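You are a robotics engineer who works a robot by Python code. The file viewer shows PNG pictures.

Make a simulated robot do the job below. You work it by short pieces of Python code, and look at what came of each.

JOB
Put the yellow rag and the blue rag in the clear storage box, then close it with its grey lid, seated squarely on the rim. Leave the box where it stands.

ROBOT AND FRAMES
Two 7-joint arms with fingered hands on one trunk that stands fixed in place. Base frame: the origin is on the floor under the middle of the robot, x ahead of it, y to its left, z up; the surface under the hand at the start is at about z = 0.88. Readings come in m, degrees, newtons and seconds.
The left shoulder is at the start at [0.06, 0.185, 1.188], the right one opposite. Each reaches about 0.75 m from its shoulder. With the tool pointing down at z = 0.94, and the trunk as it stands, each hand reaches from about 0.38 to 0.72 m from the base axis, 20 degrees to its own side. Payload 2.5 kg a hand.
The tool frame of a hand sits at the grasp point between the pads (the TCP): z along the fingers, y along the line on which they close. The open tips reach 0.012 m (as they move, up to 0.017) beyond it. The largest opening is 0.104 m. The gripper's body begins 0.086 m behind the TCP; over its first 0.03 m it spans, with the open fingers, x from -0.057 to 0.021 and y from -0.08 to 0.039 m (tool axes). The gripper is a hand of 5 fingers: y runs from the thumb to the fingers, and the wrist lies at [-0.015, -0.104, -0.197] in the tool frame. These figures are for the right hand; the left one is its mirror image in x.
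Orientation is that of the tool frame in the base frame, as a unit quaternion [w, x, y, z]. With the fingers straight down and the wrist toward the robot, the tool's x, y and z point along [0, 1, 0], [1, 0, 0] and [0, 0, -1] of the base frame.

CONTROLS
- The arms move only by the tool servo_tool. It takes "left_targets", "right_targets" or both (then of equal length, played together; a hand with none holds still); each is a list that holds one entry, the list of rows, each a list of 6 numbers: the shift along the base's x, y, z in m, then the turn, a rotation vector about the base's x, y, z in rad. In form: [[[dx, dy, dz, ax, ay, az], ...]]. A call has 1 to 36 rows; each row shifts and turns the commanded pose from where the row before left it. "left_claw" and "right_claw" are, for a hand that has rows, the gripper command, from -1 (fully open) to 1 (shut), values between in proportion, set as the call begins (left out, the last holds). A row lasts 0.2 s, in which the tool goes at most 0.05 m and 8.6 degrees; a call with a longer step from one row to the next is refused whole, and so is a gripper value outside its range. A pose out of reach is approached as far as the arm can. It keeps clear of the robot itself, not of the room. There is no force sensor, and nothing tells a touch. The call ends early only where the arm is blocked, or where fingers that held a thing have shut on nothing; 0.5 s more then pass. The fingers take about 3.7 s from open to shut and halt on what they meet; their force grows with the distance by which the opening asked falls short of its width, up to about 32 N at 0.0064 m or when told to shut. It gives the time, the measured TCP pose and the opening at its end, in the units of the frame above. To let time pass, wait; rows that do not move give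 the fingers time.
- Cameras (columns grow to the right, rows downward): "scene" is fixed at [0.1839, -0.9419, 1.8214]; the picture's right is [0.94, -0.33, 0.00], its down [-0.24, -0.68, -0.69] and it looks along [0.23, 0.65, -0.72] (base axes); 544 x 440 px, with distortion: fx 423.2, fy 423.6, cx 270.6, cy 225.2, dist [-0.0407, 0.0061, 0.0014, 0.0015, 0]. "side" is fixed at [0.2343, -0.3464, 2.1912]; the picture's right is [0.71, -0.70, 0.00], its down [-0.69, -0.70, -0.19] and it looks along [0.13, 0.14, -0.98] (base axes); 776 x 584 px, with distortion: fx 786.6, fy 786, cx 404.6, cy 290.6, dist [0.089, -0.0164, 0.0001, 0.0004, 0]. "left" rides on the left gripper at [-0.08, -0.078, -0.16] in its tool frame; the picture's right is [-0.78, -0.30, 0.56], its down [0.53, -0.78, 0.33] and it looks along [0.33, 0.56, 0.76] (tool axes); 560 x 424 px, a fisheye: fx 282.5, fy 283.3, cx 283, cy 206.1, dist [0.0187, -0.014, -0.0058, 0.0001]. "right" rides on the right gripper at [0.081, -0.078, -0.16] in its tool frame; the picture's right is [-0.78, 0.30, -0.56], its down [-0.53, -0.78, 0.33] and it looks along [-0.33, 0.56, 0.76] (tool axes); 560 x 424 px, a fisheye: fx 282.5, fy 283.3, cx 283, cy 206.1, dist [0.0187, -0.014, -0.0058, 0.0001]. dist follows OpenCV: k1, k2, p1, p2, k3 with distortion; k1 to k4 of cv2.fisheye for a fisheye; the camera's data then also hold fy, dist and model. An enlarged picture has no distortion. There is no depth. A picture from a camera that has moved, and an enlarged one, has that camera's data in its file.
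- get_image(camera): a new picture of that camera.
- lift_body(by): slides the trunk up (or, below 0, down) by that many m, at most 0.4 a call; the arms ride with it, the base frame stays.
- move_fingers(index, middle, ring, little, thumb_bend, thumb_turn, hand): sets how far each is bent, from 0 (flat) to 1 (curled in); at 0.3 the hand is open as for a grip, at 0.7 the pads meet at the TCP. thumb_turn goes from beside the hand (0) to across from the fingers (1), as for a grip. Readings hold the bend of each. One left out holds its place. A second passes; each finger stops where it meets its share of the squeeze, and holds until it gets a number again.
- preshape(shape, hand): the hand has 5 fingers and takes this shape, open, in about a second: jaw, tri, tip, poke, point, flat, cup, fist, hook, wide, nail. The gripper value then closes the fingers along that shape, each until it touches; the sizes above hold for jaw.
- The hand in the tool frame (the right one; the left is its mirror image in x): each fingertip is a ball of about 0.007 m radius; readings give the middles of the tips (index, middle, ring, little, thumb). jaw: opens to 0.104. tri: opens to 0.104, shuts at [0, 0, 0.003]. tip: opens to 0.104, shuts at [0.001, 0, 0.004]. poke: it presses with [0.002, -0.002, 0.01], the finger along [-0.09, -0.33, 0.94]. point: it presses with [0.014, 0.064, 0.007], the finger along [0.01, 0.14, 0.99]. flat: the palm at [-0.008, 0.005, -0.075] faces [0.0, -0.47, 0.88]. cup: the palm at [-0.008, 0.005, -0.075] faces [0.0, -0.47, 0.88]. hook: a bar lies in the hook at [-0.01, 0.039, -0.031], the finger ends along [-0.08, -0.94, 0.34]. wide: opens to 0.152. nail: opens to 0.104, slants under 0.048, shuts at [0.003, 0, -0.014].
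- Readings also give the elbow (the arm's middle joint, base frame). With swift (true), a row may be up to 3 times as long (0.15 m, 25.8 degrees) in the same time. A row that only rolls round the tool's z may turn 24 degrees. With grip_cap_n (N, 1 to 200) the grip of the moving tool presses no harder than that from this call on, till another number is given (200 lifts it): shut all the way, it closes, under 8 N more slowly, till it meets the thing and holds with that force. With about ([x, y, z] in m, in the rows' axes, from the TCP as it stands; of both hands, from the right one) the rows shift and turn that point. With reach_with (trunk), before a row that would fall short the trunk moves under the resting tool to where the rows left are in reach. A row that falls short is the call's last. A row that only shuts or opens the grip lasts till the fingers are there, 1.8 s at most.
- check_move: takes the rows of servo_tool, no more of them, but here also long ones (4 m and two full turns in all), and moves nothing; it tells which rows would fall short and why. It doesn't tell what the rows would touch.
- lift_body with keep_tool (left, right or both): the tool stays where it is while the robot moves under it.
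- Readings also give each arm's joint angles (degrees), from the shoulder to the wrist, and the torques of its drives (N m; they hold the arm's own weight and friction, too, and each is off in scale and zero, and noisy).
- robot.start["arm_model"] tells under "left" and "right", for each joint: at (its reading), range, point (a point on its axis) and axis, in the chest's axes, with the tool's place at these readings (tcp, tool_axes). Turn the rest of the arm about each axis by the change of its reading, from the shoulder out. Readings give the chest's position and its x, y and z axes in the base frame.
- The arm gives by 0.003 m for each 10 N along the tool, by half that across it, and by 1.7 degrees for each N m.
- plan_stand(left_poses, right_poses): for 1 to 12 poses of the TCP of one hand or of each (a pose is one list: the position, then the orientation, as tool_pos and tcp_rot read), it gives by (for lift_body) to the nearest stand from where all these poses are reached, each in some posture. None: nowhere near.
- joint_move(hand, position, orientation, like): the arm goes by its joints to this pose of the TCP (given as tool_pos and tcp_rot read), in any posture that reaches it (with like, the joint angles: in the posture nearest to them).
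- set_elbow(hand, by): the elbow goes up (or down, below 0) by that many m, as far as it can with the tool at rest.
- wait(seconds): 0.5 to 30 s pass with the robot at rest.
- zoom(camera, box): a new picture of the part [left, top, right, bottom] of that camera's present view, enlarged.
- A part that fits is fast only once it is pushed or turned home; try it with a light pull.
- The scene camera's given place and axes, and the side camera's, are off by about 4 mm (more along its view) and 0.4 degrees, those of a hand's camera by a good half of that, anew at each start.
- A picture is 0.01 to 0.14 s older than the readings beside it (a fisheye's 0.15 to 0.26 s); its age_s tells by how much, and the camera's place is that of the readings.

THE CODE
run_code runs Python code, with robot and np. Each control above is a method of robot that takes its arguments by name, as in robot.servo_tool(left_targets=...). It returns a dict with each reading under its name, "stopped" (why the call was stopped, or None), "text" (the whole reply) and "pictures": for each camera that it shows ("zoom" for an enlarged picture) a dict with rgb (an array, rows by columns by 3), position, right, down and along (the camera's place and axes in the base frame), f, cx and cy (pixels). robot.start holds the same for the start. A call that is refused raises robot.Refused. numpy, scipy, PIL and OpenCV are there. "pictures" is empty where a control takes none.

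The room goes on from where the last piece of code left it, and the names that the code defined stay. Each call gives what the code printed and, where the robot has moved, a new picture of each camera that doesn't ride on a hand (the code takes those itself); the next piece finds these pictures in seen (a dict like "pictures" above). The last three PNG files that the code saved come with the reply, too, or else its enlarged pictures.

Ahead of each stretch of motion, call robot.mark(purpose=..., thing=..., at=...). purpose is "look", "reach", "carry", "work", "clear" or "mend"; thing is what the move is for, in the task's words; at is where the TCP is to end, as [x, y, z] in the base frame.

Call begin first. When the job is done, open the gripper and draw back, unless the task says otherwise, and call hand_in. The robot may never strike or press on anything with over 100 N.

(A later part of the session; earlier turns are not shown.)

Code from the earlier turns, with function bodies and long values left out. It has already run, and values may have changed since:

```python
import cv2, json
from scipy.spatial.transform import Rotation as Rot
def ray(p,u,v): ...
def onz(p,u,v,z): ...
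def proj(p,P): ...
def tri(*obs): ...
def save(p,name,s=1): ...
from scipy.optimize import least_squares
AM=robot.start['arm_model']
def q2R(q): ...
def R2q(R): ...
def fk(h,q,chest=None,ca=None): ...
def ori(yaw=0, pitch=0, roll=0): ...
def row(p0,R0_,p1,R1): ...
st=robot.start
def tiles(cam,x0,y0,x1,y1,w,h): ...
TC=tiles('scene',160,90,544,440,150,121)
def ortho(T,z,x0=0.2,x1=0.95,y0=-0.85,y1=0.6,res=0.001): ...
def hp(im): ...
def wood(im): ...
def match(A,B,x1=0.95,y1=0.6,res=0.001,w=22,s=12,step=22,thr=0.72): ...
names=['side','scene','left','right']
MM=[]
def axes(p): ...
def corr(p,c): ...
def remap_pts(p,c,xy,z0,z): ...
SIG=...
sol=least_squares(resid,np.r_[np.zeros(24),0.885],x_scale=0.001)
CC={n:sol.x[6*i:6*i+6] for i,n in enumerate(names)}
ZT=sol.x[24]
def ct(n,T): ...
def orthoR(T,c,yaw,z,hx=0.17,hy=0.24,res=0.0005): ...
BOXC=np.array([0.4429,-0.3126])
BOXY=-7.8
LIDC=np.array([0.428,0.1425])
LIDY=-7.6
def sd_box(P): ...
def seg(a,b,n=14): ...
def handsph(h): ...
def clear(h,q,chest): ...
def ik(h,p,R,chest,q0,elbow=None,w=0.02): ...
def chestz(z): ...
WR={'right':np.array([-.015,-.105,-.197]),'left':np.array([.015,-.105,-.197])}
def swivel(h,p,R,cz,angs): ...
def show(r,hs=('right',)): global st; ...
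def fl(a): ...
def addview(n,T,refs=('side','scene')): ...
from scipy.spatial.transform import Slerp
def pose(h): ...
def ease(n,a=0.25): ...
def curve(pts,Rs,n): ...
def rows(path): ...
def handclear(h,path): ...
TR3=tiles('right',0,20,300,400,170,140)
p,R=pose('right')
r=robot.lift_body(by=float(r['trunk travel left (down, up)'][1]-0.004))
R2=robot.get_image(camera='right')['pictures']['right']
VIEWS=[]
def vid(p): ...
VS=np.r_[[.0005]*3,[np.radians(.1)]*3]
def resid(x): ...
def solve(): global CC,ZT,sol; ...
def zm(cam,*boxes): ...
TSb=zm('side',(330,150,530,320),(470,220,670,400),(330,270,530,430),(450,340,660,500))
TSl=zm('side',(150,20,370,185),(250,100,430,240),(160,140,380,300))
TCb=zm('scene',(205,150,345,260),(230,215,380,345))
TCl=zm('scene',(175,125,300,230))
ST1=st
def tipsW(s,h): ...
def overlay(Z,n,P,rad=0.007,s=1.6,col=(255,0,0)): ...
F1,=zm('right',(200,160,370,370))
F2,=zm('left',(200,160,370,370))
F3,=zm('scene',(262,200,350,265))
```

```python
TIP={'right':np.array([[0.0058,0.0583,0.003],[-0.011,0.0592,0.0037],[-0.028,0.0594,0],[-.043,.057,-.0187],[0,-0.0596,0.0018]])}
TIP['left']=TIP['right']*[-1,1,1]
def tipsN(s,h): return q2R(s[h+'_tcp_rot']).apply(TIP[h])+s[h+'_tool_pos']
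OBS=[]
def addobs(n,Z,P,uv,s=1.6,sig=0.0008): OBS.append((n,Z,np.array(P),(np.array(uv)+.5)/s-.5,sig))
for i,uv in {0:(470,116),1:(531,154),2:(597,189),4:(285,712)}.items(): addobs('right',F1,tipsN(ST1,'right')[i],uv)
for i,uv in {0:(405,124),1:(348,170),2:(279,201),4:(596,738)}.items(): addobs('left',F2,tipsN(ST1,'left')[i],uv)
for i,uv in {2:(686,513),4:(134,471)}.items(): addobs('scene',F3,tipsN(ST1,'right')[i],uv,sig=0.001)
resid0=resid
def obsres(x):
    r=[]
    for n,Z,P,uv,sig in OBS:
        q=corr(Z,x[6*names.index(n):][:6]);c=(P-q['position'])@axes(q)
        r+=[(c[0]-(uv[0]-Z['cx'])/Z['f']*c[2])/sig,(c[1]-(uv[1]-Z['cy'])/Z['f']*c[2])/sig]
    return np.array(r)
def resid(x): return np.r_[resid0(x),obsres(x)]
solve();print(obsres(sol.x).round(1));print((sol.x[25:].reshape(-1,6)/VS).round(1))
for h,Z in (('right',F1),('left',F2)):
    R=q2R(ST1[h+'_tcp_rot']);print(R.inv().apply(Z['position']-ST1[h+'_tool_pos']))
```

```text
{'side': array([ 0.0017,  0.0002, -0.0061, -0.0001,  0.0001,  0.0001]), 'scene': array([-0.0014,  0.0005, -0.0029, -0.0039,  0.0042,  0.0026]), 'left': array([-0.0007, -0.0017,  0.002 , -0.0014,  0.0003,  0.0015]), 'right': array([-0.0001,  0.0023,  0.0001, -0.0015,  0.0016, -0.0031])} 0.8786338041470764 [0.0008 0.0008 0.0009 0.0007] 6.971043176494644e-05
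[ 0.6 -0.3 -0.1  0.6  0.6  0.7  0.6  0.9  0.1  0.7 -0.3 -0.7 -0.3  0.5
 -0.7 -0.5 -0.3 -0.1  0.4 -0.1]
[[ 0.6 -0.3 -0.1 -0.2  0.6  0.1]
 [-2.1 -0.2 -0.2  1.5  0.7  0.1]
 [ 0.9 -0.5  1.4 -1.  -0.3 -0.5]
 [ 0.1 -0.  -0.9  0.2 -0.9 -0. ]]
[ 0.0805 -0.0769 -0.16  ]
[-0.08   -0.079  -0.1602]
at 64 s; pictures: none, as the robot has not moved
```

```python
def rr_outline(im,hx,hy,r,res=0.0005,col=(255,0,0)):
    im=im.copy();H,W=im.shape[:2];pts=[]
    for k,(sx,sy) in enumerate([(1,1),(-1,1),(-1,-1),(1,-1)]):
        for a in np.radians(np.linspace(90*k,90*k+90,12)): pts.append((sx*(hx-r)+r*np.cos(a),sy*(hy-r)+r*np.sin(a)))
    P=np.array([(W/2-y/res,H/2-x/res) for x,y in pts]);cv2.polylines(im,[(P*8).astype(np.int32)],True,col,1,cv2.LINE_AA,3);return im
def edges(im,hx,hy,res=0.0005,w=11):
    H,W=im.shape[:2];f=im.astype(float);g=(f[...,0]-f[...,2])/(f.sum(2)+1);out={}
    def pk(pr,o,sg):
        d=sg*np.gradient(pr);k=d[1:-1].argmax()+1;return o+k+0.5*(d[k+1]-d[k-1])/(2*d[k]-d[k-1]-d[k+1]+1e-12)
    for nm,s in (('far',1),('near',-1)):
        c=int(H/2-s*hx/res);out[nm]=[round(1000*(H/2-pk(g[c-w:c+w,j-20:j+20].mean(1),c-w,-s))*res,1) for j in (W/2-np.array([.13,.07,0,-.07,-.13])/res).astype(int)]
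    for nm,s in (('left',1),('right',-1)):
        c=int(W/2-s*hy/res);out[nm]=[round(1000*(W/2-pk(g[i-20:i+20,c-w:c+w].mean(0),c-w,-s))*res,1) for i in (H/2-np.array([.08,.04,0,-.04,-.08])/res).astype(int)]
    return {k:fl(v) for k,v in out.items()}
ZR=ZT+0.238;BOXC=np.array([0.4435,-0.3135]);LIDC=np.array([0.428,0.142])
A=[orthoR(ct('side',TSb),BOXC,BOXY,ZR),orthoR(ct('scene',TCb),BOXC,BOXY,ZR)]
B=[orthoR(ct('side',TSl),LIDC,LIDY,ZT+.0202),orthoR(ct('scene',TC),LIDC,LIDY,ZT+.0202)]
for im in A: print('box',edges(im,.139,.1945))
for im in B: print('lid',edges(im,.143,.198))
save(np.vstack([rr_outline(i,.139,.1945,.042) for i in A]),'a.png');save(np.vstack([rr_outline(i,.143,.198,.046) for i in B]),'b.png')
```

```text
box {'far': [142.1, 142.0, 142.0, 142.0, 141.7], 'near': [-139.6, -139.7, -139.9, -139.9, -143.0], 'left': [196.0, 196.0, 196.4, 196.5, 196.5], 'right': [-195.7, -195.5, -195.4, -195.1, -195.1]}
box {'far': [141.9, 142.0, 138.5, 142.6, 142.3], 'near': [-133.5, -138.4, -139.9, -139.8, -139.7], 'left': [197.9, 198.1, 194.9, 191.7, 195.3], 'right': [-193.0, -200.1, -191.1, -191.0, -192.9]}
lid {'far': [150.6, 146.6, 146.4, 146.3, 146.5], 'near': [-143.4, -143.3, -143.4, -143.0, -142.5], 'left': [205.0, 204.9, 204.8, 204.8, 204.7], 'right': [-196.1, -196.2, -196.6, -200.7, -200.9]}
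lid {'far': [146.2, 146.4, 146.2, 146.0, 145.9], 'near': [-143.0, -143.1, -143.5, -143.1, -143.0], 'left': [206.4, 203.6, 203.8, 201.7, 204.2], 'right': [-193.8, -194.0, -194.4, -191.3, -190.5]}
at 64 s; pictures: a.png, b.png
```

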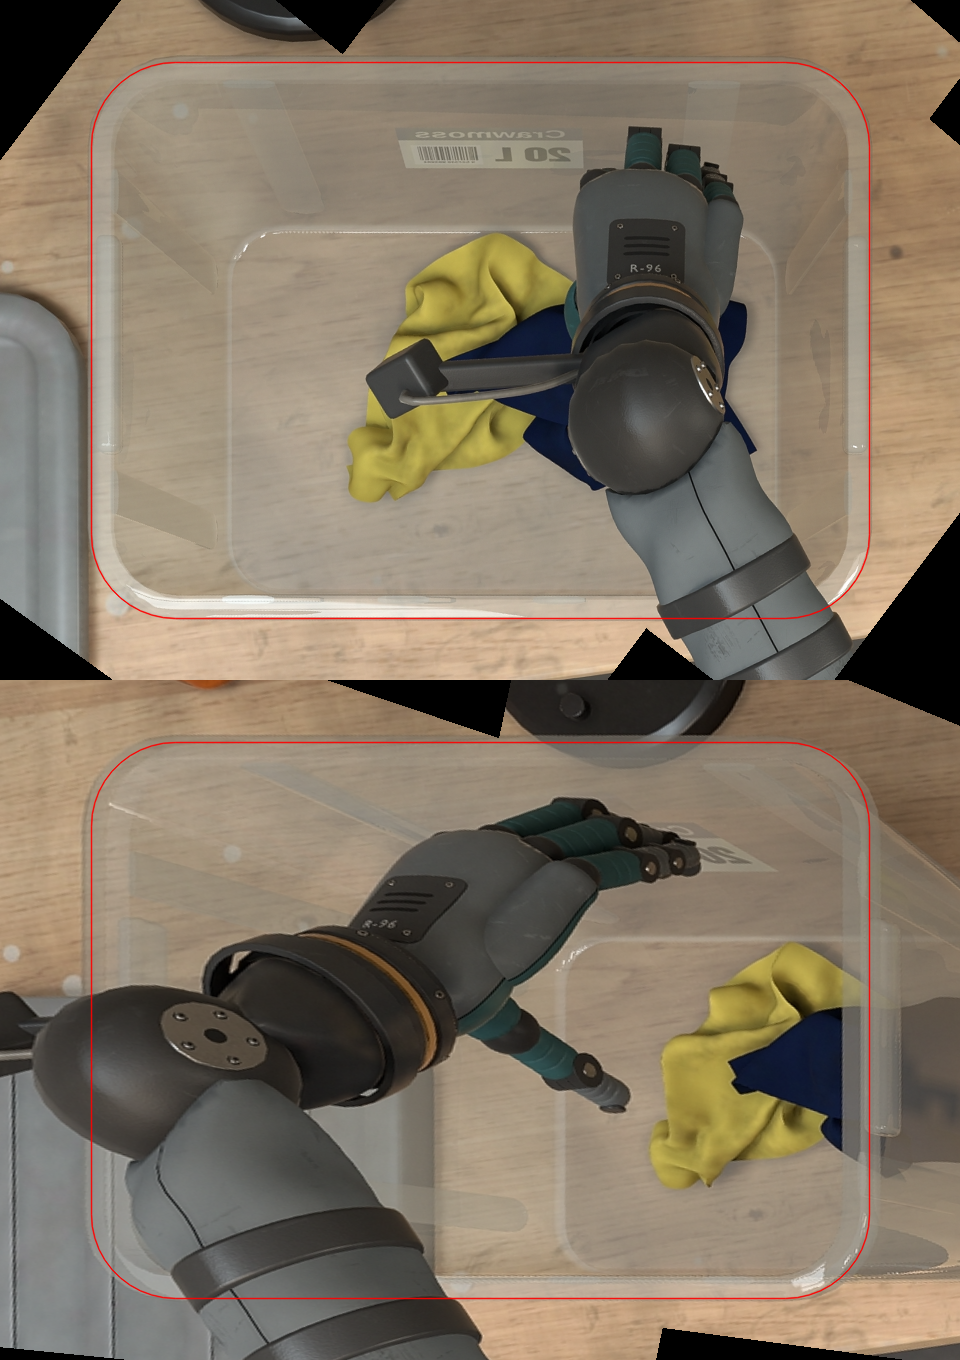

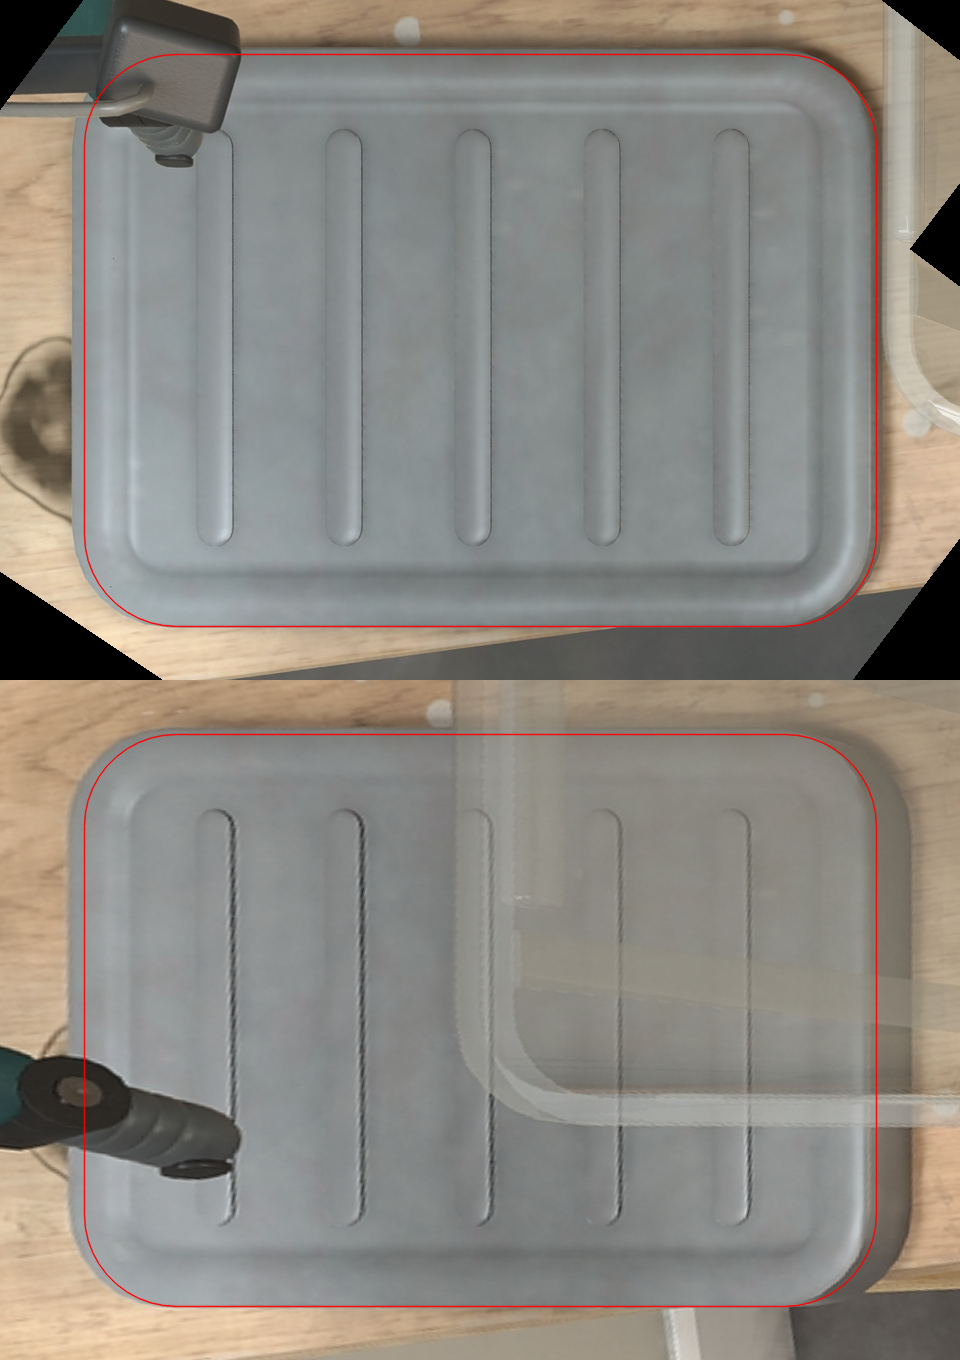

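```python
ZR=1.121;BOXC=np.array([0.444,-0.3134]);BOXY=-7.7;LIDC=np.array([0.430,0.1456]);LIDY=-7.6;HL=0.200
SG={'left':1,'right':-1};TAU={'left':35,'right':24};ROLL={'left':6,'right':6}
def Rz(a): return Rot.from_euler('z',a,degrees=True)
def gripR(h):
    R=Rot.from_euler('y',-ROLL[h],degrees=True)*ori(SG[h]*90,-TAU[h]);t=R.apply(TIP[h]);d=t[0]-t[2]
    return Rz(-np.degrees(np.arctan2(d[1],d[0])))*R
def grip(h,c,yaw,zb,gap=0,dz=0):
    R=gripR(h);t=R.apply(TIP[h][:3]).mean(0)
    return np.r_[c,zb]+Rz(yaw).apply(np.array([0,SG[h]*(HL+.007+gap),0.0108+dz])-t),Rz(yaw)*R
for h in SG:
    t=gripR(h).apply(TIP[h]);print(h,t-t[:3].mean(0))
    for nm,a in (('lid',(LIDC,LIDY,ZT,0.01)),('box',(BOXC,BOXY,ZR+.02))):
        p,R=grip(h,*a);d,res=swivel(h,p,R,1.2908,[-30,-15,0,15,30,45]);print(h,nm,p,round(d,3),np.round([c for e,c in res],3),handclear(h,[(p,R)]))
        for k in (1,4):
            q,e=ik(h,p,R,chestz(1.2908),np.array(st[h+'_joint angles']),res[k][0],w=.5);print('   ',q.round(0),round(e,4))
    print('rise',handclear(h,[grip(h,LIDC,LIDY,ZT+z) for z in np.arange(0,.26,.02)]))
def approach(n):
    out={}
    p,R=pose('right');g,Rg=grip('right',LIDC,LIDY,ZT,-0.025,0.15);sl=Slerp([0,1],Rot.concatenate([R,Rg]))
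    out['right']=curve([p,[0.445,-0.36,1.19],[0.42,-0.12,1.215],[g[0],g[1]+.005,1.20],g],[R,sl(.12),sl(.7),Rg,Rg],n)
    p,R=pose('left');g,Rg=grip('left',LIDC,LIDY,ZT,0.012,0.15);sl=Slerp([0,1],Rot.concatenate([R,Rg]))
    out['left']=curve([p,[0.465,0.20,1.36],[g[0],g[1],1.2],g],[R,sl(.45),sl(.95),Rg],n)
    return out
AP=approach(30)
print(handclear('right',AP['right']));print(np.array([sd_box(R.apply(TIP['right'])+p).min() for p,R in AP['right']]))
ex={h:rows([AP[h][-1],grip(h,LIDC,LIDY,ZT),grip(h,LIDC,LIDY,ZR+.025),grip(h,BOXC,BOXY,ZR+.025),grip(h,BOXC,BOXY,ZR-.02)]) for h in SG}
print(robot.check_move(left_targets=[rows(AP['left'])+ex['left']],right_targets=[rows(AP['right'])+ex['right']])['text'])
```

```text
left [[ 0.0168  0.0003  0.0015]
 [ 0.0003 -0.0006 -0.0013]
 [-0.0171  0.0003 -0.0002]
 [-0.0344  0.0078  0.0148]
 [ 0.0113 -0.0963  0.0691]]
left lid [0.4634 0.3133 0.926 ] 0.425 [0.4 0.4 0.4 0.4 0.4 0.4] [0.4135]
    [ 42.  56. -49.  81.  62. -79. 105.] 0.0
    [  93.   56. -128.   81.   94.  -50.  111.] 0.0
left box [ 0.4763 -0.1556  1.1884] 0.505 [0.21  0.221 0.232 0.24  0.246 0.249] [0.0406]
    [  98.  -19.  -69.   42.   74. -106.  146.] 0.0
    [ 114.  -19. -106.   42.  117.  -90.  145.] 0.0
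rise [0.4035 0.4013 0.3979 0.3954 0.3939 0.3934 0.3934 0.3936 0.3948 0.397
 0.4001 0.4042 0.4091]
right [[ 0.0168 -0.0002  0.0013]
 [ 0.0002  0.0004 -0.0014]
 [-0.0171 -0.0002  0.0001]
 [-0.0342 -0.0045  0.0165]
 [ 0.013   0.1075  0.0495]]
right lid [ 0.4199 -0.0192  0.9165] 0.406 [-0.025 -0.008  0.01   0.026  0.041  0.055] [0.0294]
    [  56.   14.  -78.   88.   49. -103.  171.] 0.0002
    [  56.   14.  -79.   88.   49. -103.  171.] 0.001
right box [ 0.4349 -0.4683  1.1788] 0.442 [0.145 0.179 0.207 0.23  0.243 0.243] [0.0415]
    [  99.   72.  -78.   74.   73. -107.  100.] 0.0
    [ 145.   65. -146.   74.   97.  -88.  101.] 0.0001
rise [0.0394 0.0384 0.0374 0.0364 0.0354 0.0324 0.0297 0.0272 0.021  0.021
 0.024  0.0296 0.0383]
[0.0017 0.0033 0.0081 0.0154 0.0246 0.0348 0.0451 0.0547 0.0627 0.0684
 0.0721 0.0743 0.0753 0.0757 0.0759 0.0759 0.0755 0.0748 0.0736 0.0718
 0.0693 0.0649 0.0588 0.0528 0.0508 0.0477 0.046  0.0464 0.0463 0.0468
 0.047 ]
[-0.0117 -0.0101 -0.0054  0.0021  0.0115  0.0221  0.0329  0.0429  0.0515
  0.0578  0.0621  0.0648  0.0662  0.0671  0.0677  0.0679  0.0679  0.0674
  0.0664  0.0647  0.0623  0.0618  0.062   0.0639  0.0666  0.0702  0.0724
  0.0756  0.0793  0.082   0.0829]
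right hand would fall short: row 31, 32 (row 31: joint 3, 7 at its end (1 is at the shoulder); short by 0.067 m and 0.0 degrees; another posture of the arm reaches the last pose; with reach_with the robot looks for a place from which the rows are in reach)
left fingertips at the last pose, as now bent (base frame): [[0.486, -0.109, 1.114], [0.469, -0.107, 1.111], [0.452, -0.103, 1.112], [0.436, -0.094, 1.128], [0.467, -0.203, 1.181]]
right fingertips at the last pose, as now bent (base frame): [[0.433, -0.519, 1.114], [0.416, -0.517, 1.11], [0.399, -0.516, 1.112], [0.381, -0.517, 1.128], [0.443, -0.413, 1.162]]
at 66 s; pictures: scene, side
```

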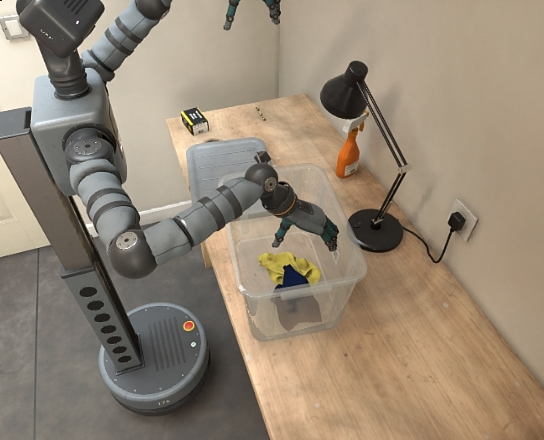

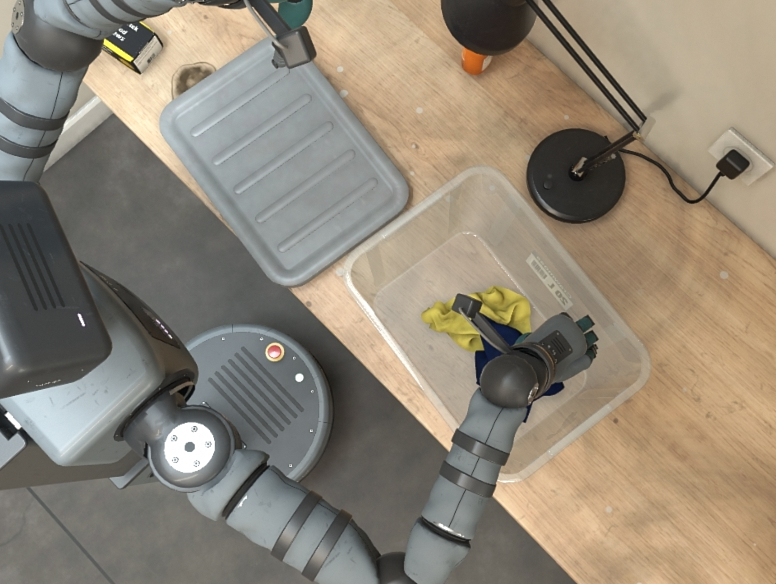

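```python
import copy
rg0=copy.deepcopy(AM['right']['range']);AM['right']['range']=[[-400,400]]*7
def design(h,tau,dl):
    # stagger s (index out, ring in) and roll so that index and ring tips lie level and along the edge
    def mk(x):
        T=TIP[h].copy();T[0,1]+=x[0];T[2,1]-=x[0];T[3,1]-=x[0]
        return Rot.from_euler('y',-x[1],degrees=True)*ori(SG[h]*(90-dl),-tau),T
    def f(x): R,T=mk(x);t=R.apply(T);return (t[0]-t[2])[1:]*1000
    x=least_squares(f,[0.,5.],x_scale=[.001,1]).x;return (*mk(x),x)
def grip(h,c,yaw,zb,gap=0,dz=0):
    R,T=GD[h][:2];t=R.apply(T[:3]).mean(0)
    return np.r_[c,zb]+Rz(yaw).apply(np.array([0,SG[h]*(HL+.007+gap),0.0108+dz])-t),Rz(yaw)*R
GD={}
for tau in (20,28):
  for dl in (15,25,35):
    GD['right']=design('right',tau,dl);p,R=grip('right',LIDC,LIDY,ZT,0.005);d,res=swivel('right',p,R,1.2908,[0,20,40])
    t=GD['right'][0].apply(GD['right'][1]);
    print(tau,dl,GD['right'][2],'W',p+R.apply(WR['right']),'rise',handclear('right',[grip('right',LIDC,LIDY,ZT+z) for z in np.arange(0,.26,.02)]).min().round(3),'thumb',t[4]-t[:3].mean(0))
    for E,c in res:
        q,e=ik('right',p,R,chestz(1.2908),np.array([70,14,-100,88,49,-90,160.]),E,w=.5);print('      ',q.round(0),round(c,3))
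AM['right']['range']=rg0
```

```text
20 15 [ 0.0059 10.5055] W [0.3435 0.026  1.1239] rise 0.018 thumb [-0.0253  0.1103  0.037 ]
       [  72.   11. -105.   93.   58.  -92.  173.] 0.009
       [  85.    5. -121.   93.   71.  -78.  180.] 0.036
       [  96.   -4. -136.   93.   83.  -64.  184.] 0.061
20 25 [ 0.0095 13.4646] W [0.3174 0.0236 1.1168] rise 0.013 thumb [-0.0455  0.1055  0.0312]
       [  71.   11. -107.   98.   51.  -93.  170.] 0.007
       [  85.    5. -123.   98.   63.  -80.  178.] 0.035
       [  96.   -4. -137.   98.   74.  -65.  184.] 0.062
20 35 [ 0.0137 15.9678] W [0.2946 0.0185 1.1089] rise 0.008 thumb [-0.0639  0.0975  0.0243]
       [  70.   12. -110.  103.   45.  -94.  165.] 0.006
       [  84.    5. -125.  103.   56.  -81.  175.] 0.033
       [  95.   -5. -138.  103.   66.  -67.  183.] 0.061
28 15 [ 0.0065 13.2091] W [ 0.3346 -0.0066  1.1317] rise 0.013 thumb [-0.0287  0.1038  0.0508]
       [  72.   18. -105.  102.   54.  -85.  174.] 0.007
       [  87.   12. -122.  102.   65.  -72.  183.] 0.028
       [  99.    3. -136.  102.   75.  -57.  189.] 0.047
28 25 [ 0.0103 17.5269] W [ 0.3086 -0.0069  1.123 ] rise 0.007 thumb [-0.0494  0.0994  0.0432]
       [  71.   18. -107.  106.   47.  -87.  171.] 0.006
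       [  86.   12. -124.  106.   57.  -74.  181.] 0.028
       [  98.    1. -138.  106.   65.  -60.  190.] 0.049
28 35 [ 0.0147 21.1724] W [ 0.2865 -0.0091  1.1135] rise 0.003 thumb [-0.0677  0.0919  0.0339]
       [  70.   18. -110.  109.   40.  -89.  166.] 0.008
       [  85.   11. -126.  109.   49.  -77.  178.] 0.028
       [  97.    0. -139.  109.   57.  -64.  189.] 0.05
at 66 s; pictures: none, as the robot has not moved
```

```python
for h in SG: GD[h]=(gripR(h),TIP[h])
def flip(q): q=np.array(q,float);q[4]-=180;q[5]*=-1;q[6]-=180;return q
CH=chestz(1.2908)
def lampd(P):
    P=np.atleast_2d(P);return min((np.linalg.norm(P-c,axis=1)-r).min() for c,r in [([.723,-.01,1.23],.085),([.728,-.05,1.31],.04),([.74,-.15,1.26],.03),([.76,-.25,1.2],.03)])
def handpts(h,p,Rm): return np.r_[handsph(h)[:,:3],TIP[h]]@Rm.T+p
for nm,a in (('lid',(LIDC,LIDY,ZT,0.008)),('lid up',(LIDC,LIDY,ZR+.025)),('box',(BOXC,BOXY,ZR+.025))):
    p,R=grip('right',*a);d,res=swivel('right',p,R,1.2908,[0,15,30,45])
    for E,c in res:
        q,e=ik('right',p,R,CH,flip([85,14,-110,88,60,-90,170.]),E,w=.5);print(nm,q.round(0),round(e,4),round(c,3),E)
qs=np.array(st['right_joint angles']);pn,Rn=pose('right')
for ps,Rs in (([0.46,-0.38,1.21],ori(-10,0)),([0.48,-0.36,1.24],ori(-10,20))):
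  qa,e=ik('right',np.array(ps),Rs,CH,qs,np.array([.13,-.44,1.31]),w=.2);print('qa',qa.round(0),e)
  for gap,dz in ((-0.02,0.28),(0.1,0.30)):
    pe,Re=grip('right',LIDC,LIDY,ZT,gap,dz);d,res=swivel('right',pe,Re,1.2908,[25])
    qb,e=ik('right',pe,Re,CH,flip([85,14,-110,88,60,-90,170.]),res[0][0],w=.5);print(' qb',qb.round(0),e)
    u=(pe-ps)/np.linalg.norm(pe-ps)
    for t in np.linspace(0,1,11):
        qq=qa+(qb-qa)*t;p,Rm,pts=fk('right',qq,CH);W=handpts('right',p,Rm)
        print('   ',p,'dev',np.linalg.norm(np.cross(p-ps,u)).round(3),'box',sd_box(W).min().round(3),'lamp',lampd(W).round(3))
```

```text
lid [  73.   14. -101.   88. -112.   87.    1.] 0.0 0.01 [ 0.3147 -0.2287  1.2099]
lid [  83.   11. -115.   88. -102.   77.    4.] 0.0 0.027 [ 0.326  -0.2155  1.2498]
lid [  92.    5. -127.   88.  -92.   67.    5.] 0.0 0.042 [ 0.3307 -0.1935  1.287 ]
lid [  99.   -1. -138.   88.  -81.   56.    4.] 0.0 0.056 [ 0.3287 -0.164   1.319 ]
lid up [102.  14. -82.  91. -84. 114.  -1.] 0.0 0.175 [ 0.3208 -0.2275  1.3501]
lid up [113.  14. -95.  91. -74. 103.  -3.] 0.0 0.208 [ 0.3069 -0.229   1.3928]
lid up [ 123.   12. -108.   91.  -65.   93.   -7.] 0.0 0.233 [ 0.288  -0.2204  1.4325]
lid up [ 133.    8. -120.   91.  -54.   84.  -12.] 0.0 0.25 [ 0.2652 -0.2023  1.4667]
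box [ 128.   70. -117.   74.  -95.   98.  -79.] 0.0 0.21 [ 0.1509 -0.4325  1.3495]
box [ 145.   64. -146.   74.  -83.   89.  -79.] 0.0 0.233 [ 0.1465 -0.423   1.385 ]
box [ 145.   64. -146.   74.  -83.   89.  -79.] 0.0001 0.248 [ 0.1482 -0.4064  1.4181]
box [ 145.   64. -146.   74.  -83.   89.  -79.] 0.0003 0.248 [ 0.1559 -0.384   1.4465]
qa [102.  79. -79.  99.  78. -80.  30.] 1.768781887405366e-06
 qb [ 120.    9. -102.   85.  -67.   99.   -6.] 2.611476772876834e-06
    [ 0.46 -0.38  1.21] dev 0.0 box 0.085 lamp 0.242
    [ 0.5475 -0.3587  1.2669] dev 0.106 box 0.123 lamp 0.175
    [ 0.6076 -0.3051  1.3408] dev 0.203 box 0.182 lamp 0.163
    [ 0.631  -0.2194  1.4109] dev 0.277 box 0.234 lamp 0.159
    [ 0.6155 -0.1136  1.4557] dev 0.311 box 0.221 lamp 0.158
    [ 0.5688 -0.0082  1.4597] dev 0.298 box 0.213 lamp 0.157
    [0.5069 0.0739 1.4204] dev 0.242 box 0.214 lamp 0.193
    [0.4499 0.1152 1.3498] dev 0.161 box 0.225 lamp 0.193
    [0.4147 0.1105 1.2718] dev 0.079 box 0.198 lamp 0.183
    [0.4081 0.069  1.2137] dev 0.022 box 0.133 lamp 0.186
    [0.4238 0.0105 1.1965] dev 0.0 box 0.086 lamp 0.203
 qb [ 131.   31. -110.  103.  -65.   97.  -14.] 2.355199128808156e-06
    [ 0.46 -0.38  1.21] dev 0.0 box 0.085 lamp 0.242
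    [ 0.5378 -0.3673  1.2671] dev 0.097 box 0.123 lamp 0.187
    [ 0.5898 -0.3249  1.342 ] dev 0.19 box 0.184 lamp 0.186
    [ 0.6078 -0.252   1.4137] dev 0.263 box 0.23 lamp 0.189
    [ 0.5906 -0.1589  1.4604] dev 0.299 box 0.22 lamp 0.183
    [ 0.5459 -0.065   1.4666] dev 0.288 box 0.217 lamp 0.194
    [0.4889 0.007  1.4293] dev 0.234 box 0.223 lamp 0.212
    [0.4372 0.039  1.3609] dev 0.152 box 0.225 lamp 0.222
    [0.405  0.0238 1.2852] dev 0.069 box 0.144 lamp 0.227
    [ 0.3974 -0.0317  1.2299] dev 0.012 box 0.076 lamp 0.226
    [ 0.408  -0.1084  1.2165] dev 0.0 box 0.067 lamp 0.225
qa [ 88.  85. -65. 115.  63. -66.  42.] 2.013394004144639e-05
 qb [ 120.    9. -102.   85.  -67.   99.   -6.] 2.611476772876834e-06
    [ 0.48 -0.36  1.24] dev 0.0 box 0.097 lamp 0.228
    [ 0.5455 -0.3151  1.3005] dev 0.096 box 0.141 lamp 0.19
    [ 0.5817 -0.2471  1.3638] dev 0.178 box 0.197 lamp 0.174
    [ 0.5856 -0.161   1.415 ] dev 0.236 box 0.214 lamp 0.166
    [ 0.5599 -0.0675  1.4406] dev 0.262 box 0.199 lamp 0.155
    [0.514  0.0186 1.4321] dev 0.25 box 0.191 lamp 0.174
    [0.4618 0.0821 1.3899] dev 0.205 box 0.193 lamp 0.201
    [0.4191 0.1114 1.3248] dev 0.139 box 0.208 lamp 0.199
    [0.3979 0.1033 1.2563] dev 0.071 box 0.183 lamp 0.185
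    [0.402  0.0645 1.2074] dev 0.022 box 0.126 lamp 0.186
    [0.4238 0.0105 1.1965] dev 0.0 box 0.086 lamp 0.203
 qb [ 131.   31. -110.  103.  -65.   97.  -14.] 2.355199128808156e-06
    [ 0.48 -0.36  1.24] dev 0.0 box 0.097 lamp 0.228
    [ 0.5361 -0.3229  1.3014] dev 0.09 box 0.142 lamp 0.2
    [ 0.5647 -0.2643  1.3658] dev 0.17 box 0.2 lamp 0.191
    [ 0.5636 -0.1886  1.418 ] dev 0.229 box 0.211 lamp 0.189
    [ 0.5362 -0.106   1.4443] dev 0.256 box 0.198 lamp 0.195
    [ 0.4918 -0.0309  1.4364] dev 0.246 box 0.194 lamp 0.202
    [0.4438 0.0215 1.3953] dev 0.201 box 0.202 lamp 0.221
    [0.406  0.0394 1.3324] dev 0.134 box 0.2 lamp 0.232
    [0.3879 0.0185 1.2674] dev 0.064 box 0.128 lamp 0.236
    [ 0.3911 -0.0356  1.2227] dev 0.013 box 0.067 lamp 0.231
    [ 0.408  -0.1084  1.2165] dev 0.0 box 0.067 lamp 0.225
at 66 s; pictures: none, as the robot has not moved
```

```python
n=26
p,R=pose('right');ps,Rs=np.array([0.48,-0.36,1.24]),ori(-10,20)
pr=curve([p,[0.455,-0.38,1.18],ps],[R,ori(-10,5),Rs],n)
p,R=pose('left');g,Rg=grip('left',LIDC,LIDY,ZT,0.012,0.10);sl=Slerp([0,1],Rot.concatenate([R,Rg]))
pl=curve([p,[0.465,0.20,1.33],[g[0],g[1],1.16],g],[R,sl(.45),sl(.95),Rg],n)
print(min(lampd(handpts('left',a,b.as_matrix())) for a,b in pl))
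ck=robot.check_move(left_targets=[rows(pl)],right_targets=[rows(pr)])['text'];print(ck)
if 'every row' in ck:
    robot.mark(purpose='reach',thing='grey lid',at=fl(grip('left',LIDC,LIDY,ZT)[0]))
    r=robot.servo_tool(left_targets=[rows(pl)],right_targets=[rows(pr)]);show(r,('left','right'))
    CMD={'left':pl[-1],'right':pr[-1]}
    qa=np.array(r['right_joint angles']);qb=np.array([120,9,-104,85,-67,97,-6.]);qm=qa+(qb-qa)*0.68
    pm,Rm,_=fk('right',qm,CH);u=(pm-ps)/np.linalg.norm(pm-ps);print(qm,pm)
    for t in np.linspace(0,1,8):
        p,Rm_,pts=fk('right',qa+(qm-qa)*t,CH);W=handpts('right',p,Rm_)
        print('   ',p,'dev',np.linalg.norm(np.cross(p-ps,u)).round(3),'box',sd_box(W).min().round(3),'lamp',lampd(W).round(3))
```

```text
0.18612158597325662
every row is in reach
left fingertips at the last pose, as now bent (base frame): [[0.473, 0.363, 0.992], [0.456, 0.364, 0.988], [0.439, 0.368, 0.989], [0.423, 0.377, 1.005], [0.455, 0.268, 1.058]]
right fingertips at the last pose, as now bent (base frame): [[0.534, -0.363, 1.257], [0.533, -0.38, 1.257], [0.529, -0.397, 1.26], [0.517, -0.41, 1.276], [0.424, -0.35, 1.219]]
stopped None t 74.5 chest [0.004, -0.0002, 1.2902]
left [0.4614, 0.318, 1.0262] [0.044, 0.042, 0.952, -0.301] gap 0.1037 q [91.7, 67.7, -101.3, 91.0, 86.2, -74.9, 111.2] elbow [0.1829, 0.4254, 1.2889] tq [9.12, 0.64, 5.05, -0.9, -0.2, 0.04, -0.17] bend [0.3, 0.3, 0.3, 0.3, 0.3, 0.97]
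  clear {'up': 0.4, 'fore': 0.44, 'cam': 0.454, 'hand': 0.408}
right [0.481, -0.3594, 1.2411] [0.132, 0.755, 0.633, 0.112] gap 0.0974 q [90.2, 85.8, -67.2, 115.5, 63.1, -66.7, 42.7] elbow [0.0996, -0.4526, 1.2974] tq [4.64, 0.21, 3.81, -0.34, -0.42, 1.21, 0.04] bend [0.31, 0.3, 0.3, 0.31, 0.34, 0.97]
  clear {'up': 0.21, 'fore': 0.198, 'cam': 0.229, 'hand': 0.138}
[110.464  33.576 -92.224  94.76  -25.368  44.616   9.584] [0.4342 0.1046 1.3318]
    [ 0.4767 -0.3584  1.2422] dev 0.004 box 0.099 lamp 0.231
    [ 0.5406 -0.3164  1.2996] dev 0.082 box 0.141 lamp 0.193
    [ 0.5779 -0.2525  1.3594] dev 0.146 box 0.193 lamp 0.174
    [ 0.5857 -0.171   1.4085] dev 0.18 box 0.215 lamp 0.163
    [ 0.5659 -0.0811  1.4346] dev 0.179 box 0.199 lamp 0.154
    [0.5257 0.0039 1.4295] dev 0.142 box 0.189 lamp 0.163
    [0.4772 0.0696 1.3924] dev 0.078 box 0.188 lamp 0.187
    [0.4342 0.1046 1.3318] dev 0.0 box 0.199 lamp 0.202
at 75 s; pictures: scene, side
```

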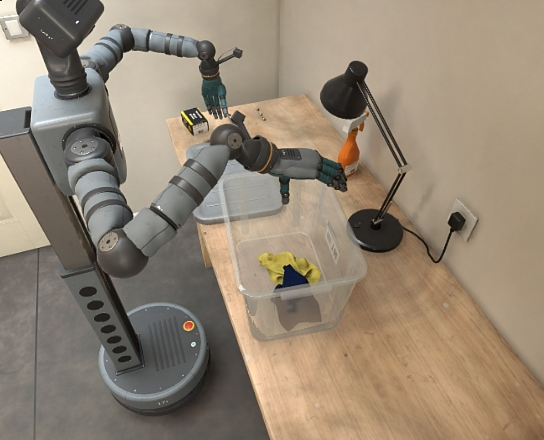

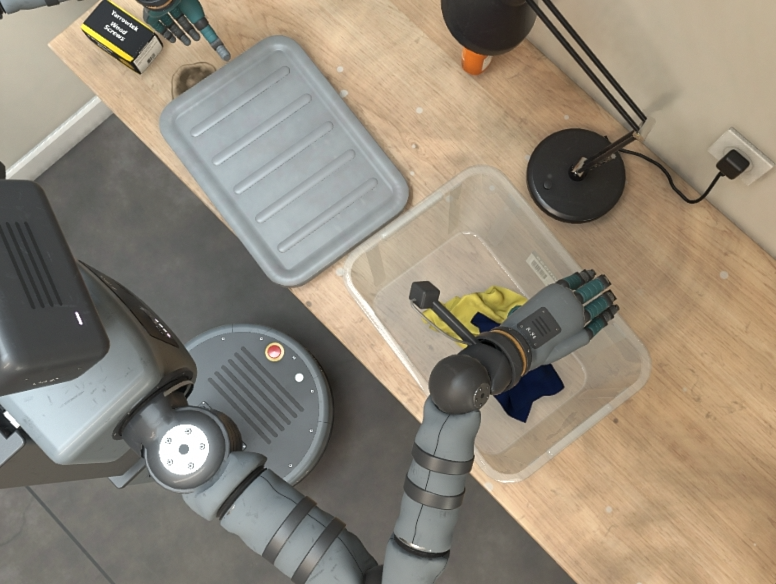

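```python
qb=np.array([126,6,-111,85,-60,92,-8.]);qm=qa+(qb-qa)*0.66
pm,Rm,_=fk('right',qm,CH)
robot.mark(purpose='reach',thing='grey lid',at=fl(grip('right',LIDC,LIDY,ZT)[0]))
r=robot.joint_move(hand='right',position=fl(pm),orientation=R2q(Rot.from_matrix(Rm)),like=fl(qm));show(r,('left','right'));print(qm)
CMD['right']=(pm,Rot.from_matrix(Rm))
p,R=CMD['right'];g,Rg=grip('right',LIDC,LIDY,ZT,-0.004,0.10);sl=Slerp([0,1],Rot.concatenate([R,Rg]))
pr=curve([(p),[0.425,0.06,1.25],[g[0],g[1]+.01,1.14],g],[R,sl(.6),Rg,Rg],17)
print(handclear('right',pr))
print(robot.check_move(right_targets=[rows(pr+[grip('right',LIDC,LIDY,ZT,.008)])])['text'])
```

```text
stopped None t 78.2 chest [0.0061, 0.0018, 1.291]
left [0.46, 0.3181, 1.0269] [0.044, 0.042, 0.952, -0.301] gap 0.1037 q [91.8, 68.0, -101.4, 91.6, 86.0, -75.0, 111.5] elbow [0.1839, 0.4308, 1.29] tq [8.79, 0.42, 5.07, -0.63, -0.24, 0.06, -0.14] bend [0.3, 0.3, 0.3, 0.3, 0.3, 0.97]
  clear {'up': 0.4, 'fore': 0.442, 'cam': 0.455, 'hand': 0.41}
right [0.4416, 0.1115, 1.3475] [0.684, -0.504, 0.498, 0.173] gap 0.0974 q [113.9, 33.9, -95.2, 96.9, -19.8, 37.4, 11.2] elbow [0.274, -0.3221, 1.3855] tq [8.79, 0.06, 4.17, -1.35, 0.43, -0.79, 0.09] bend [0.31, 0.3, 0.3, 0.31, 0.34, 0.97]
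  clear {'up': 0.207, 'fore': 0.22, 'cam': 0.175, 'hand': 0.243}
[113.828  33.132 -96.108  95.37  -18.146  38.042   9.238]
[0.1722 0.1738 0.1785 0.1867 0.1983 0.1975 0.1769 0.1575 0.1392 0.1214
 0.1016 0.0799 0.0575 0.0363 0.031  0.0357 0.0352 0.0362]
every row is in reach
right fingertips at the last pose, as now bent (base frame): [[0.419, -0.069, 0.891], [0.402, -0.067, 0.888], [0.385, -0.065, 0.89], [0.367, -0.066, 0.906], [0.429, 0.038, 0.94]]
at 78 s; pictures: scene, side
```

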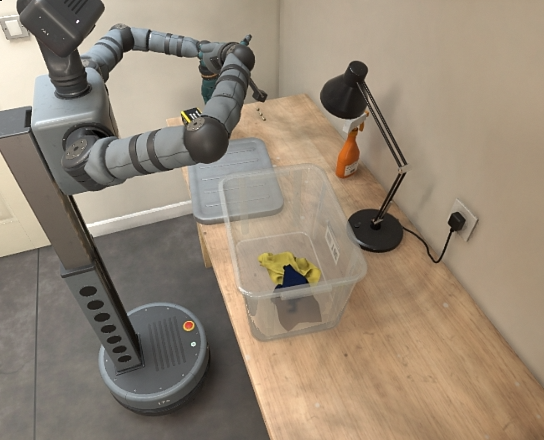

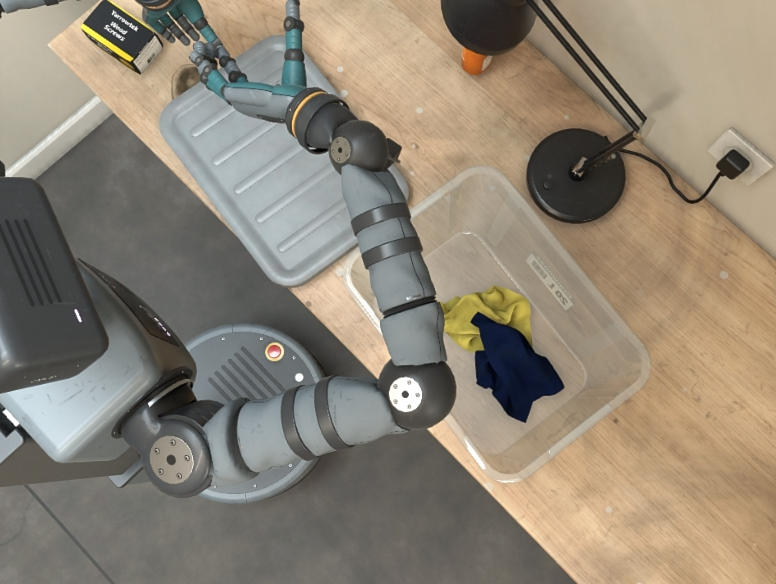

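```python
TSb2=zm('side',(400,150,600,300),(470,220,670,400),(420,340,660,500));TCb2=zm('scene',(205,150,345,260),(230,215,380,345))
p,R=CMD['right'];g,Rg=grip('right',LIDC,LIDY,ZT,0.0,0.08);sl=Slerp([0,1],Rot.concatenate([R,Rg]))
pr=curve([(p),[0.425,0.06,1.25],[g[0],g[1]+.012,1.13],g],[R,sl(.6),Rg,Rg],21)
r=robot.servo_tool(right_targets=[rows(pr)]);CMD['right']=pr[-1];show(r,('left','right'))
def err():
    for h in SG:
        p,R=pose(h);print(h,'err mm',((p-CMD[h][0])*1000).round(1),'deg',np.degrees((R*CMD[h][1].inv()).as_rotvec()).round(2))
err()
def swv(h):
    p,R=pose(h);S=np.array([.0602,SG[h]*.185,st['chest position'][2]]);W=p+R.apply(WR[h]);u=(W-S)/np.linalg.norm(W-S)
    up=np.array([0,0,1.])-u*u[2];up/=np.linalg.norm(up);out=np.cross(u,up)*(-SG[h]);e=np.array(st[h+'_elbow'])-S
    return np.degrees(np.arctan2(e@up,e@out))
print(swv('right'),swv('left'))
save(robot.get_image(camera='right')['pictures']['right'],'a.png',1.6);save(robot.get_image(camera='left')['pictures']['left'],'b.png',1.6)
```

```text
stopped None t 85.4 chest [0.0038, 0.0026, 1.2903]
left [0.46, 0.3183, 1.0269] [0.044, 0.041, 0.952, -0.301] gap 0.1037 q [91.8, 68.0, -101.3, 91.7, 86.0, -75.0, 111.6] elbow [0.1839, 0.4308, 1.29] tq [8.46, -0.12, 4.77, -0.86, -0.24, 0.0, -0.16] bend [0.3, 0.3, 0.3, 0.3, 0.3, 0.97]
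  clear {'up': 0.402, 'fore': 0.442, 'cam': 0.455, 'hand': 0.41}
right [0.4194, -0.0092, 0.9985] [-0.203, 0.973, -0.087, 0.07] gap 0.0974 q [101.5, 9.1, -119.1, 95.4, -85.6, 75.4, 5.0] elbow [0.3266, -0.2117, 1.3334] tq [8.98, -0.29, 2.93, -0.83, -0.05, 0.54, 0.07] bend [0.31, 0.3, 0.3, 0.31, 0.34, 0.97]
  clear {'up': 0.162, 'fore': 0.106, 'cam': 0.112, 'hand': 0.038}
left err mm [-3.6  3.   0.9] deg [ 0.06 -0.23  0.2 ]
right err mm [-1.8  0.1  2. ] deg [ 0.19  0.18 -0.08]
26.91405021076327 7.719066381144199
at 86 s; pictures: scene, side, a.png, b.png
```

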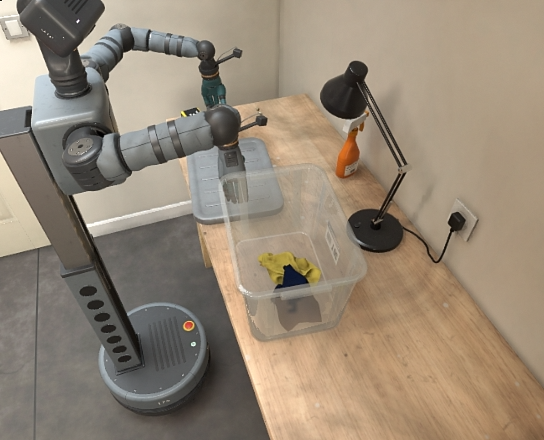

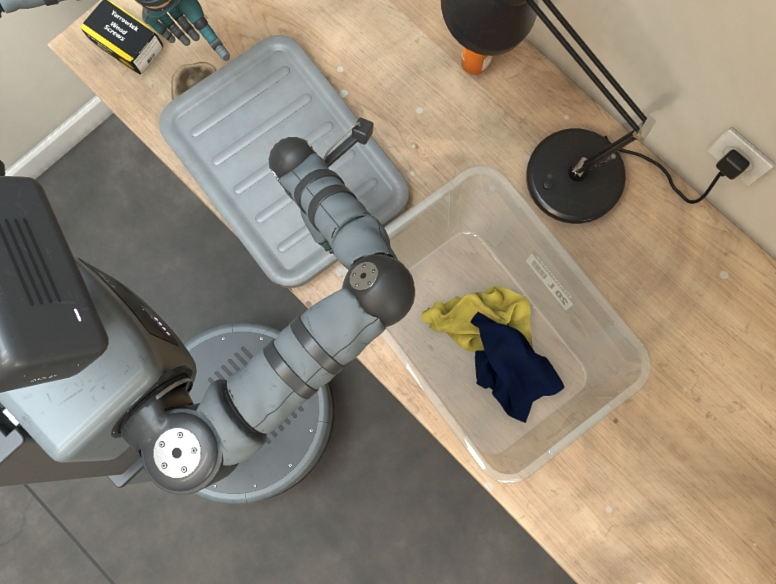

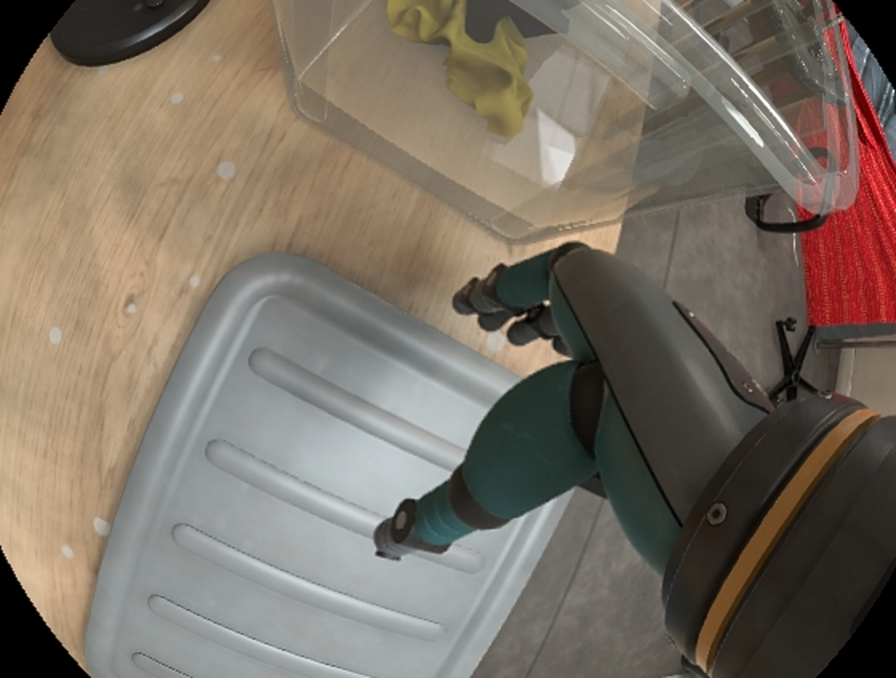

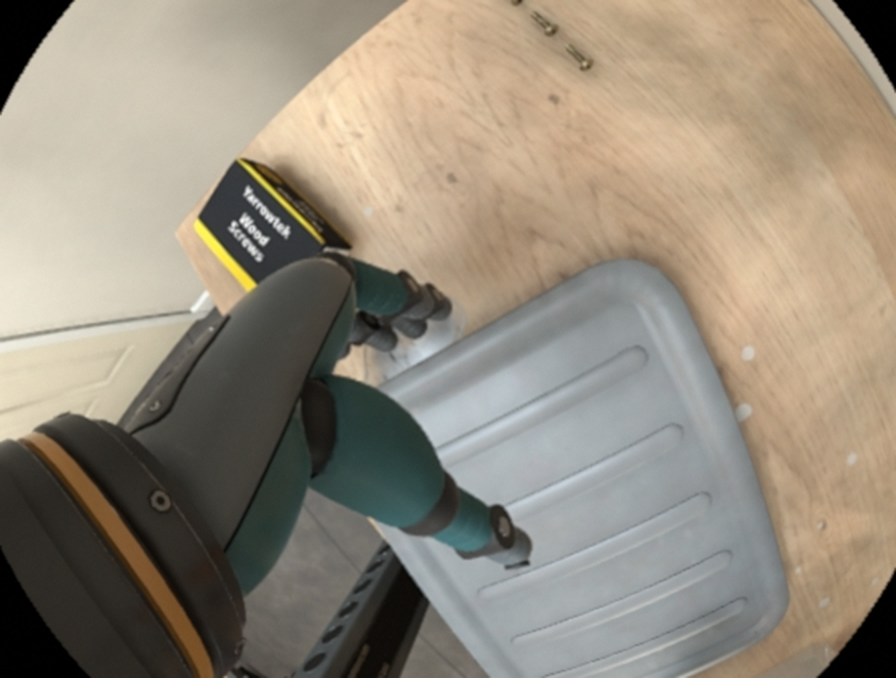

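```python
TR4=tiles('right',10,40,340,424,180,145);TL4=tiles('left',220,20,550,424,180,145)
addview('right',TR4);addview('left',TL4);solve();print((sol.x[25:].reshape(-1,6)/VS).round(1))
def cv_(n,T): 
    k=25+6*vid(T[0]);return [corr(p,CC[n]+sol.x[k:k+6]) for p in T]
B=[orthoR(T,LIDC,LIDY,ZT+.0202) for T in (ct('side',TSl),ct('right',TR4),ct('left',TL4))]
for im in B: print('lid',edges(im,.1445,.2))
save(np.vstack([rr_outline(i,.1445,.2,.046) for i in B[1:]]),'b.png')
for h,Z in (('right',TR4[0]),('left',TL4[0])):
    p,R=pose(h);print(R.inv().apply(Z['position']-p))
```

```text
side right 75 [ 0.0012 -0.0033]
scene right 59 [ 0.0017 -0.0079]
side left 58 [0.0017 0.0059]
scene left 117 [ 0.0021 -0.0056]
{'side': array([ 0.0014,  0.    , -0.0058, -0.0004,  0.0002,  0.0004]), 'scene': array([-0.0019,  0.0003, -0.0026, -0.004 ,  0.0043,  0.0028]), 'left': array([-0.0009, -0.0016,  0.0018, -0.0015,  0.0014,  0.0015]), 'right': array([-0.0004,  0.0024, -0.0001, -0.0011,  0.002 , -0.0037])} 0.879077893385142 [0.0007 0.0006 0.0008 0.0005] 6.924352088915955e-05
[[ 1.1 -0.2 -0.  -0.   0.1  0.2]
 [-1.7 -0.2 -0.2  1.1  0.5  0.6]
 [ 1.7 -0.7  0.9 -1.3 -0.4 -0.1]
 [ 0.5 -0.1 -1.5 -0.1 -1.1  0.4]
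 [-2.2  0.1  1.1  1.2  0.1 -1.3]
 [-0.4  0.4 -0.2 -0.6  0.8 -0.1]]
lid {'far': [146.8, 144.8, 144.5, 144.5, 144.5], 'near': [-145.0, -145.0, -145.0, -144.7, -144.3], 'left': [199.9, 199.9, 199.9, 200.2, 200.1], 'right': [-200.3, -200.3, -200.5, -205.0, -205.2]}
lid {'far': [144.8, 144.8, 144.2, 143.9, 143.7], 'near': [-147.2, -146.8, -147.4, -147.4, -143.5], 'left': [202.9, 203.0, 203.1, 203.5, 203.1], 'right': [-200.2, -200.1, -199.9, -200.0, -204.4]}
lid {'far': [144.4, 144.4, 144.3, 144.0, 143.8], 'near': [-147.2, -147.0, -146.5, -146.4, -146.7], 'left': [200.3, 200.5, 200.3, 199.3, 200.0], 'right': [-201.0, -201.3, -200.9, -201.0, -201.1]}
[ 0.0805 -0.0774 -0.1603]
[-0.0814 -0.0777 -0.1594]
at 90 s; pictures: b.png
```

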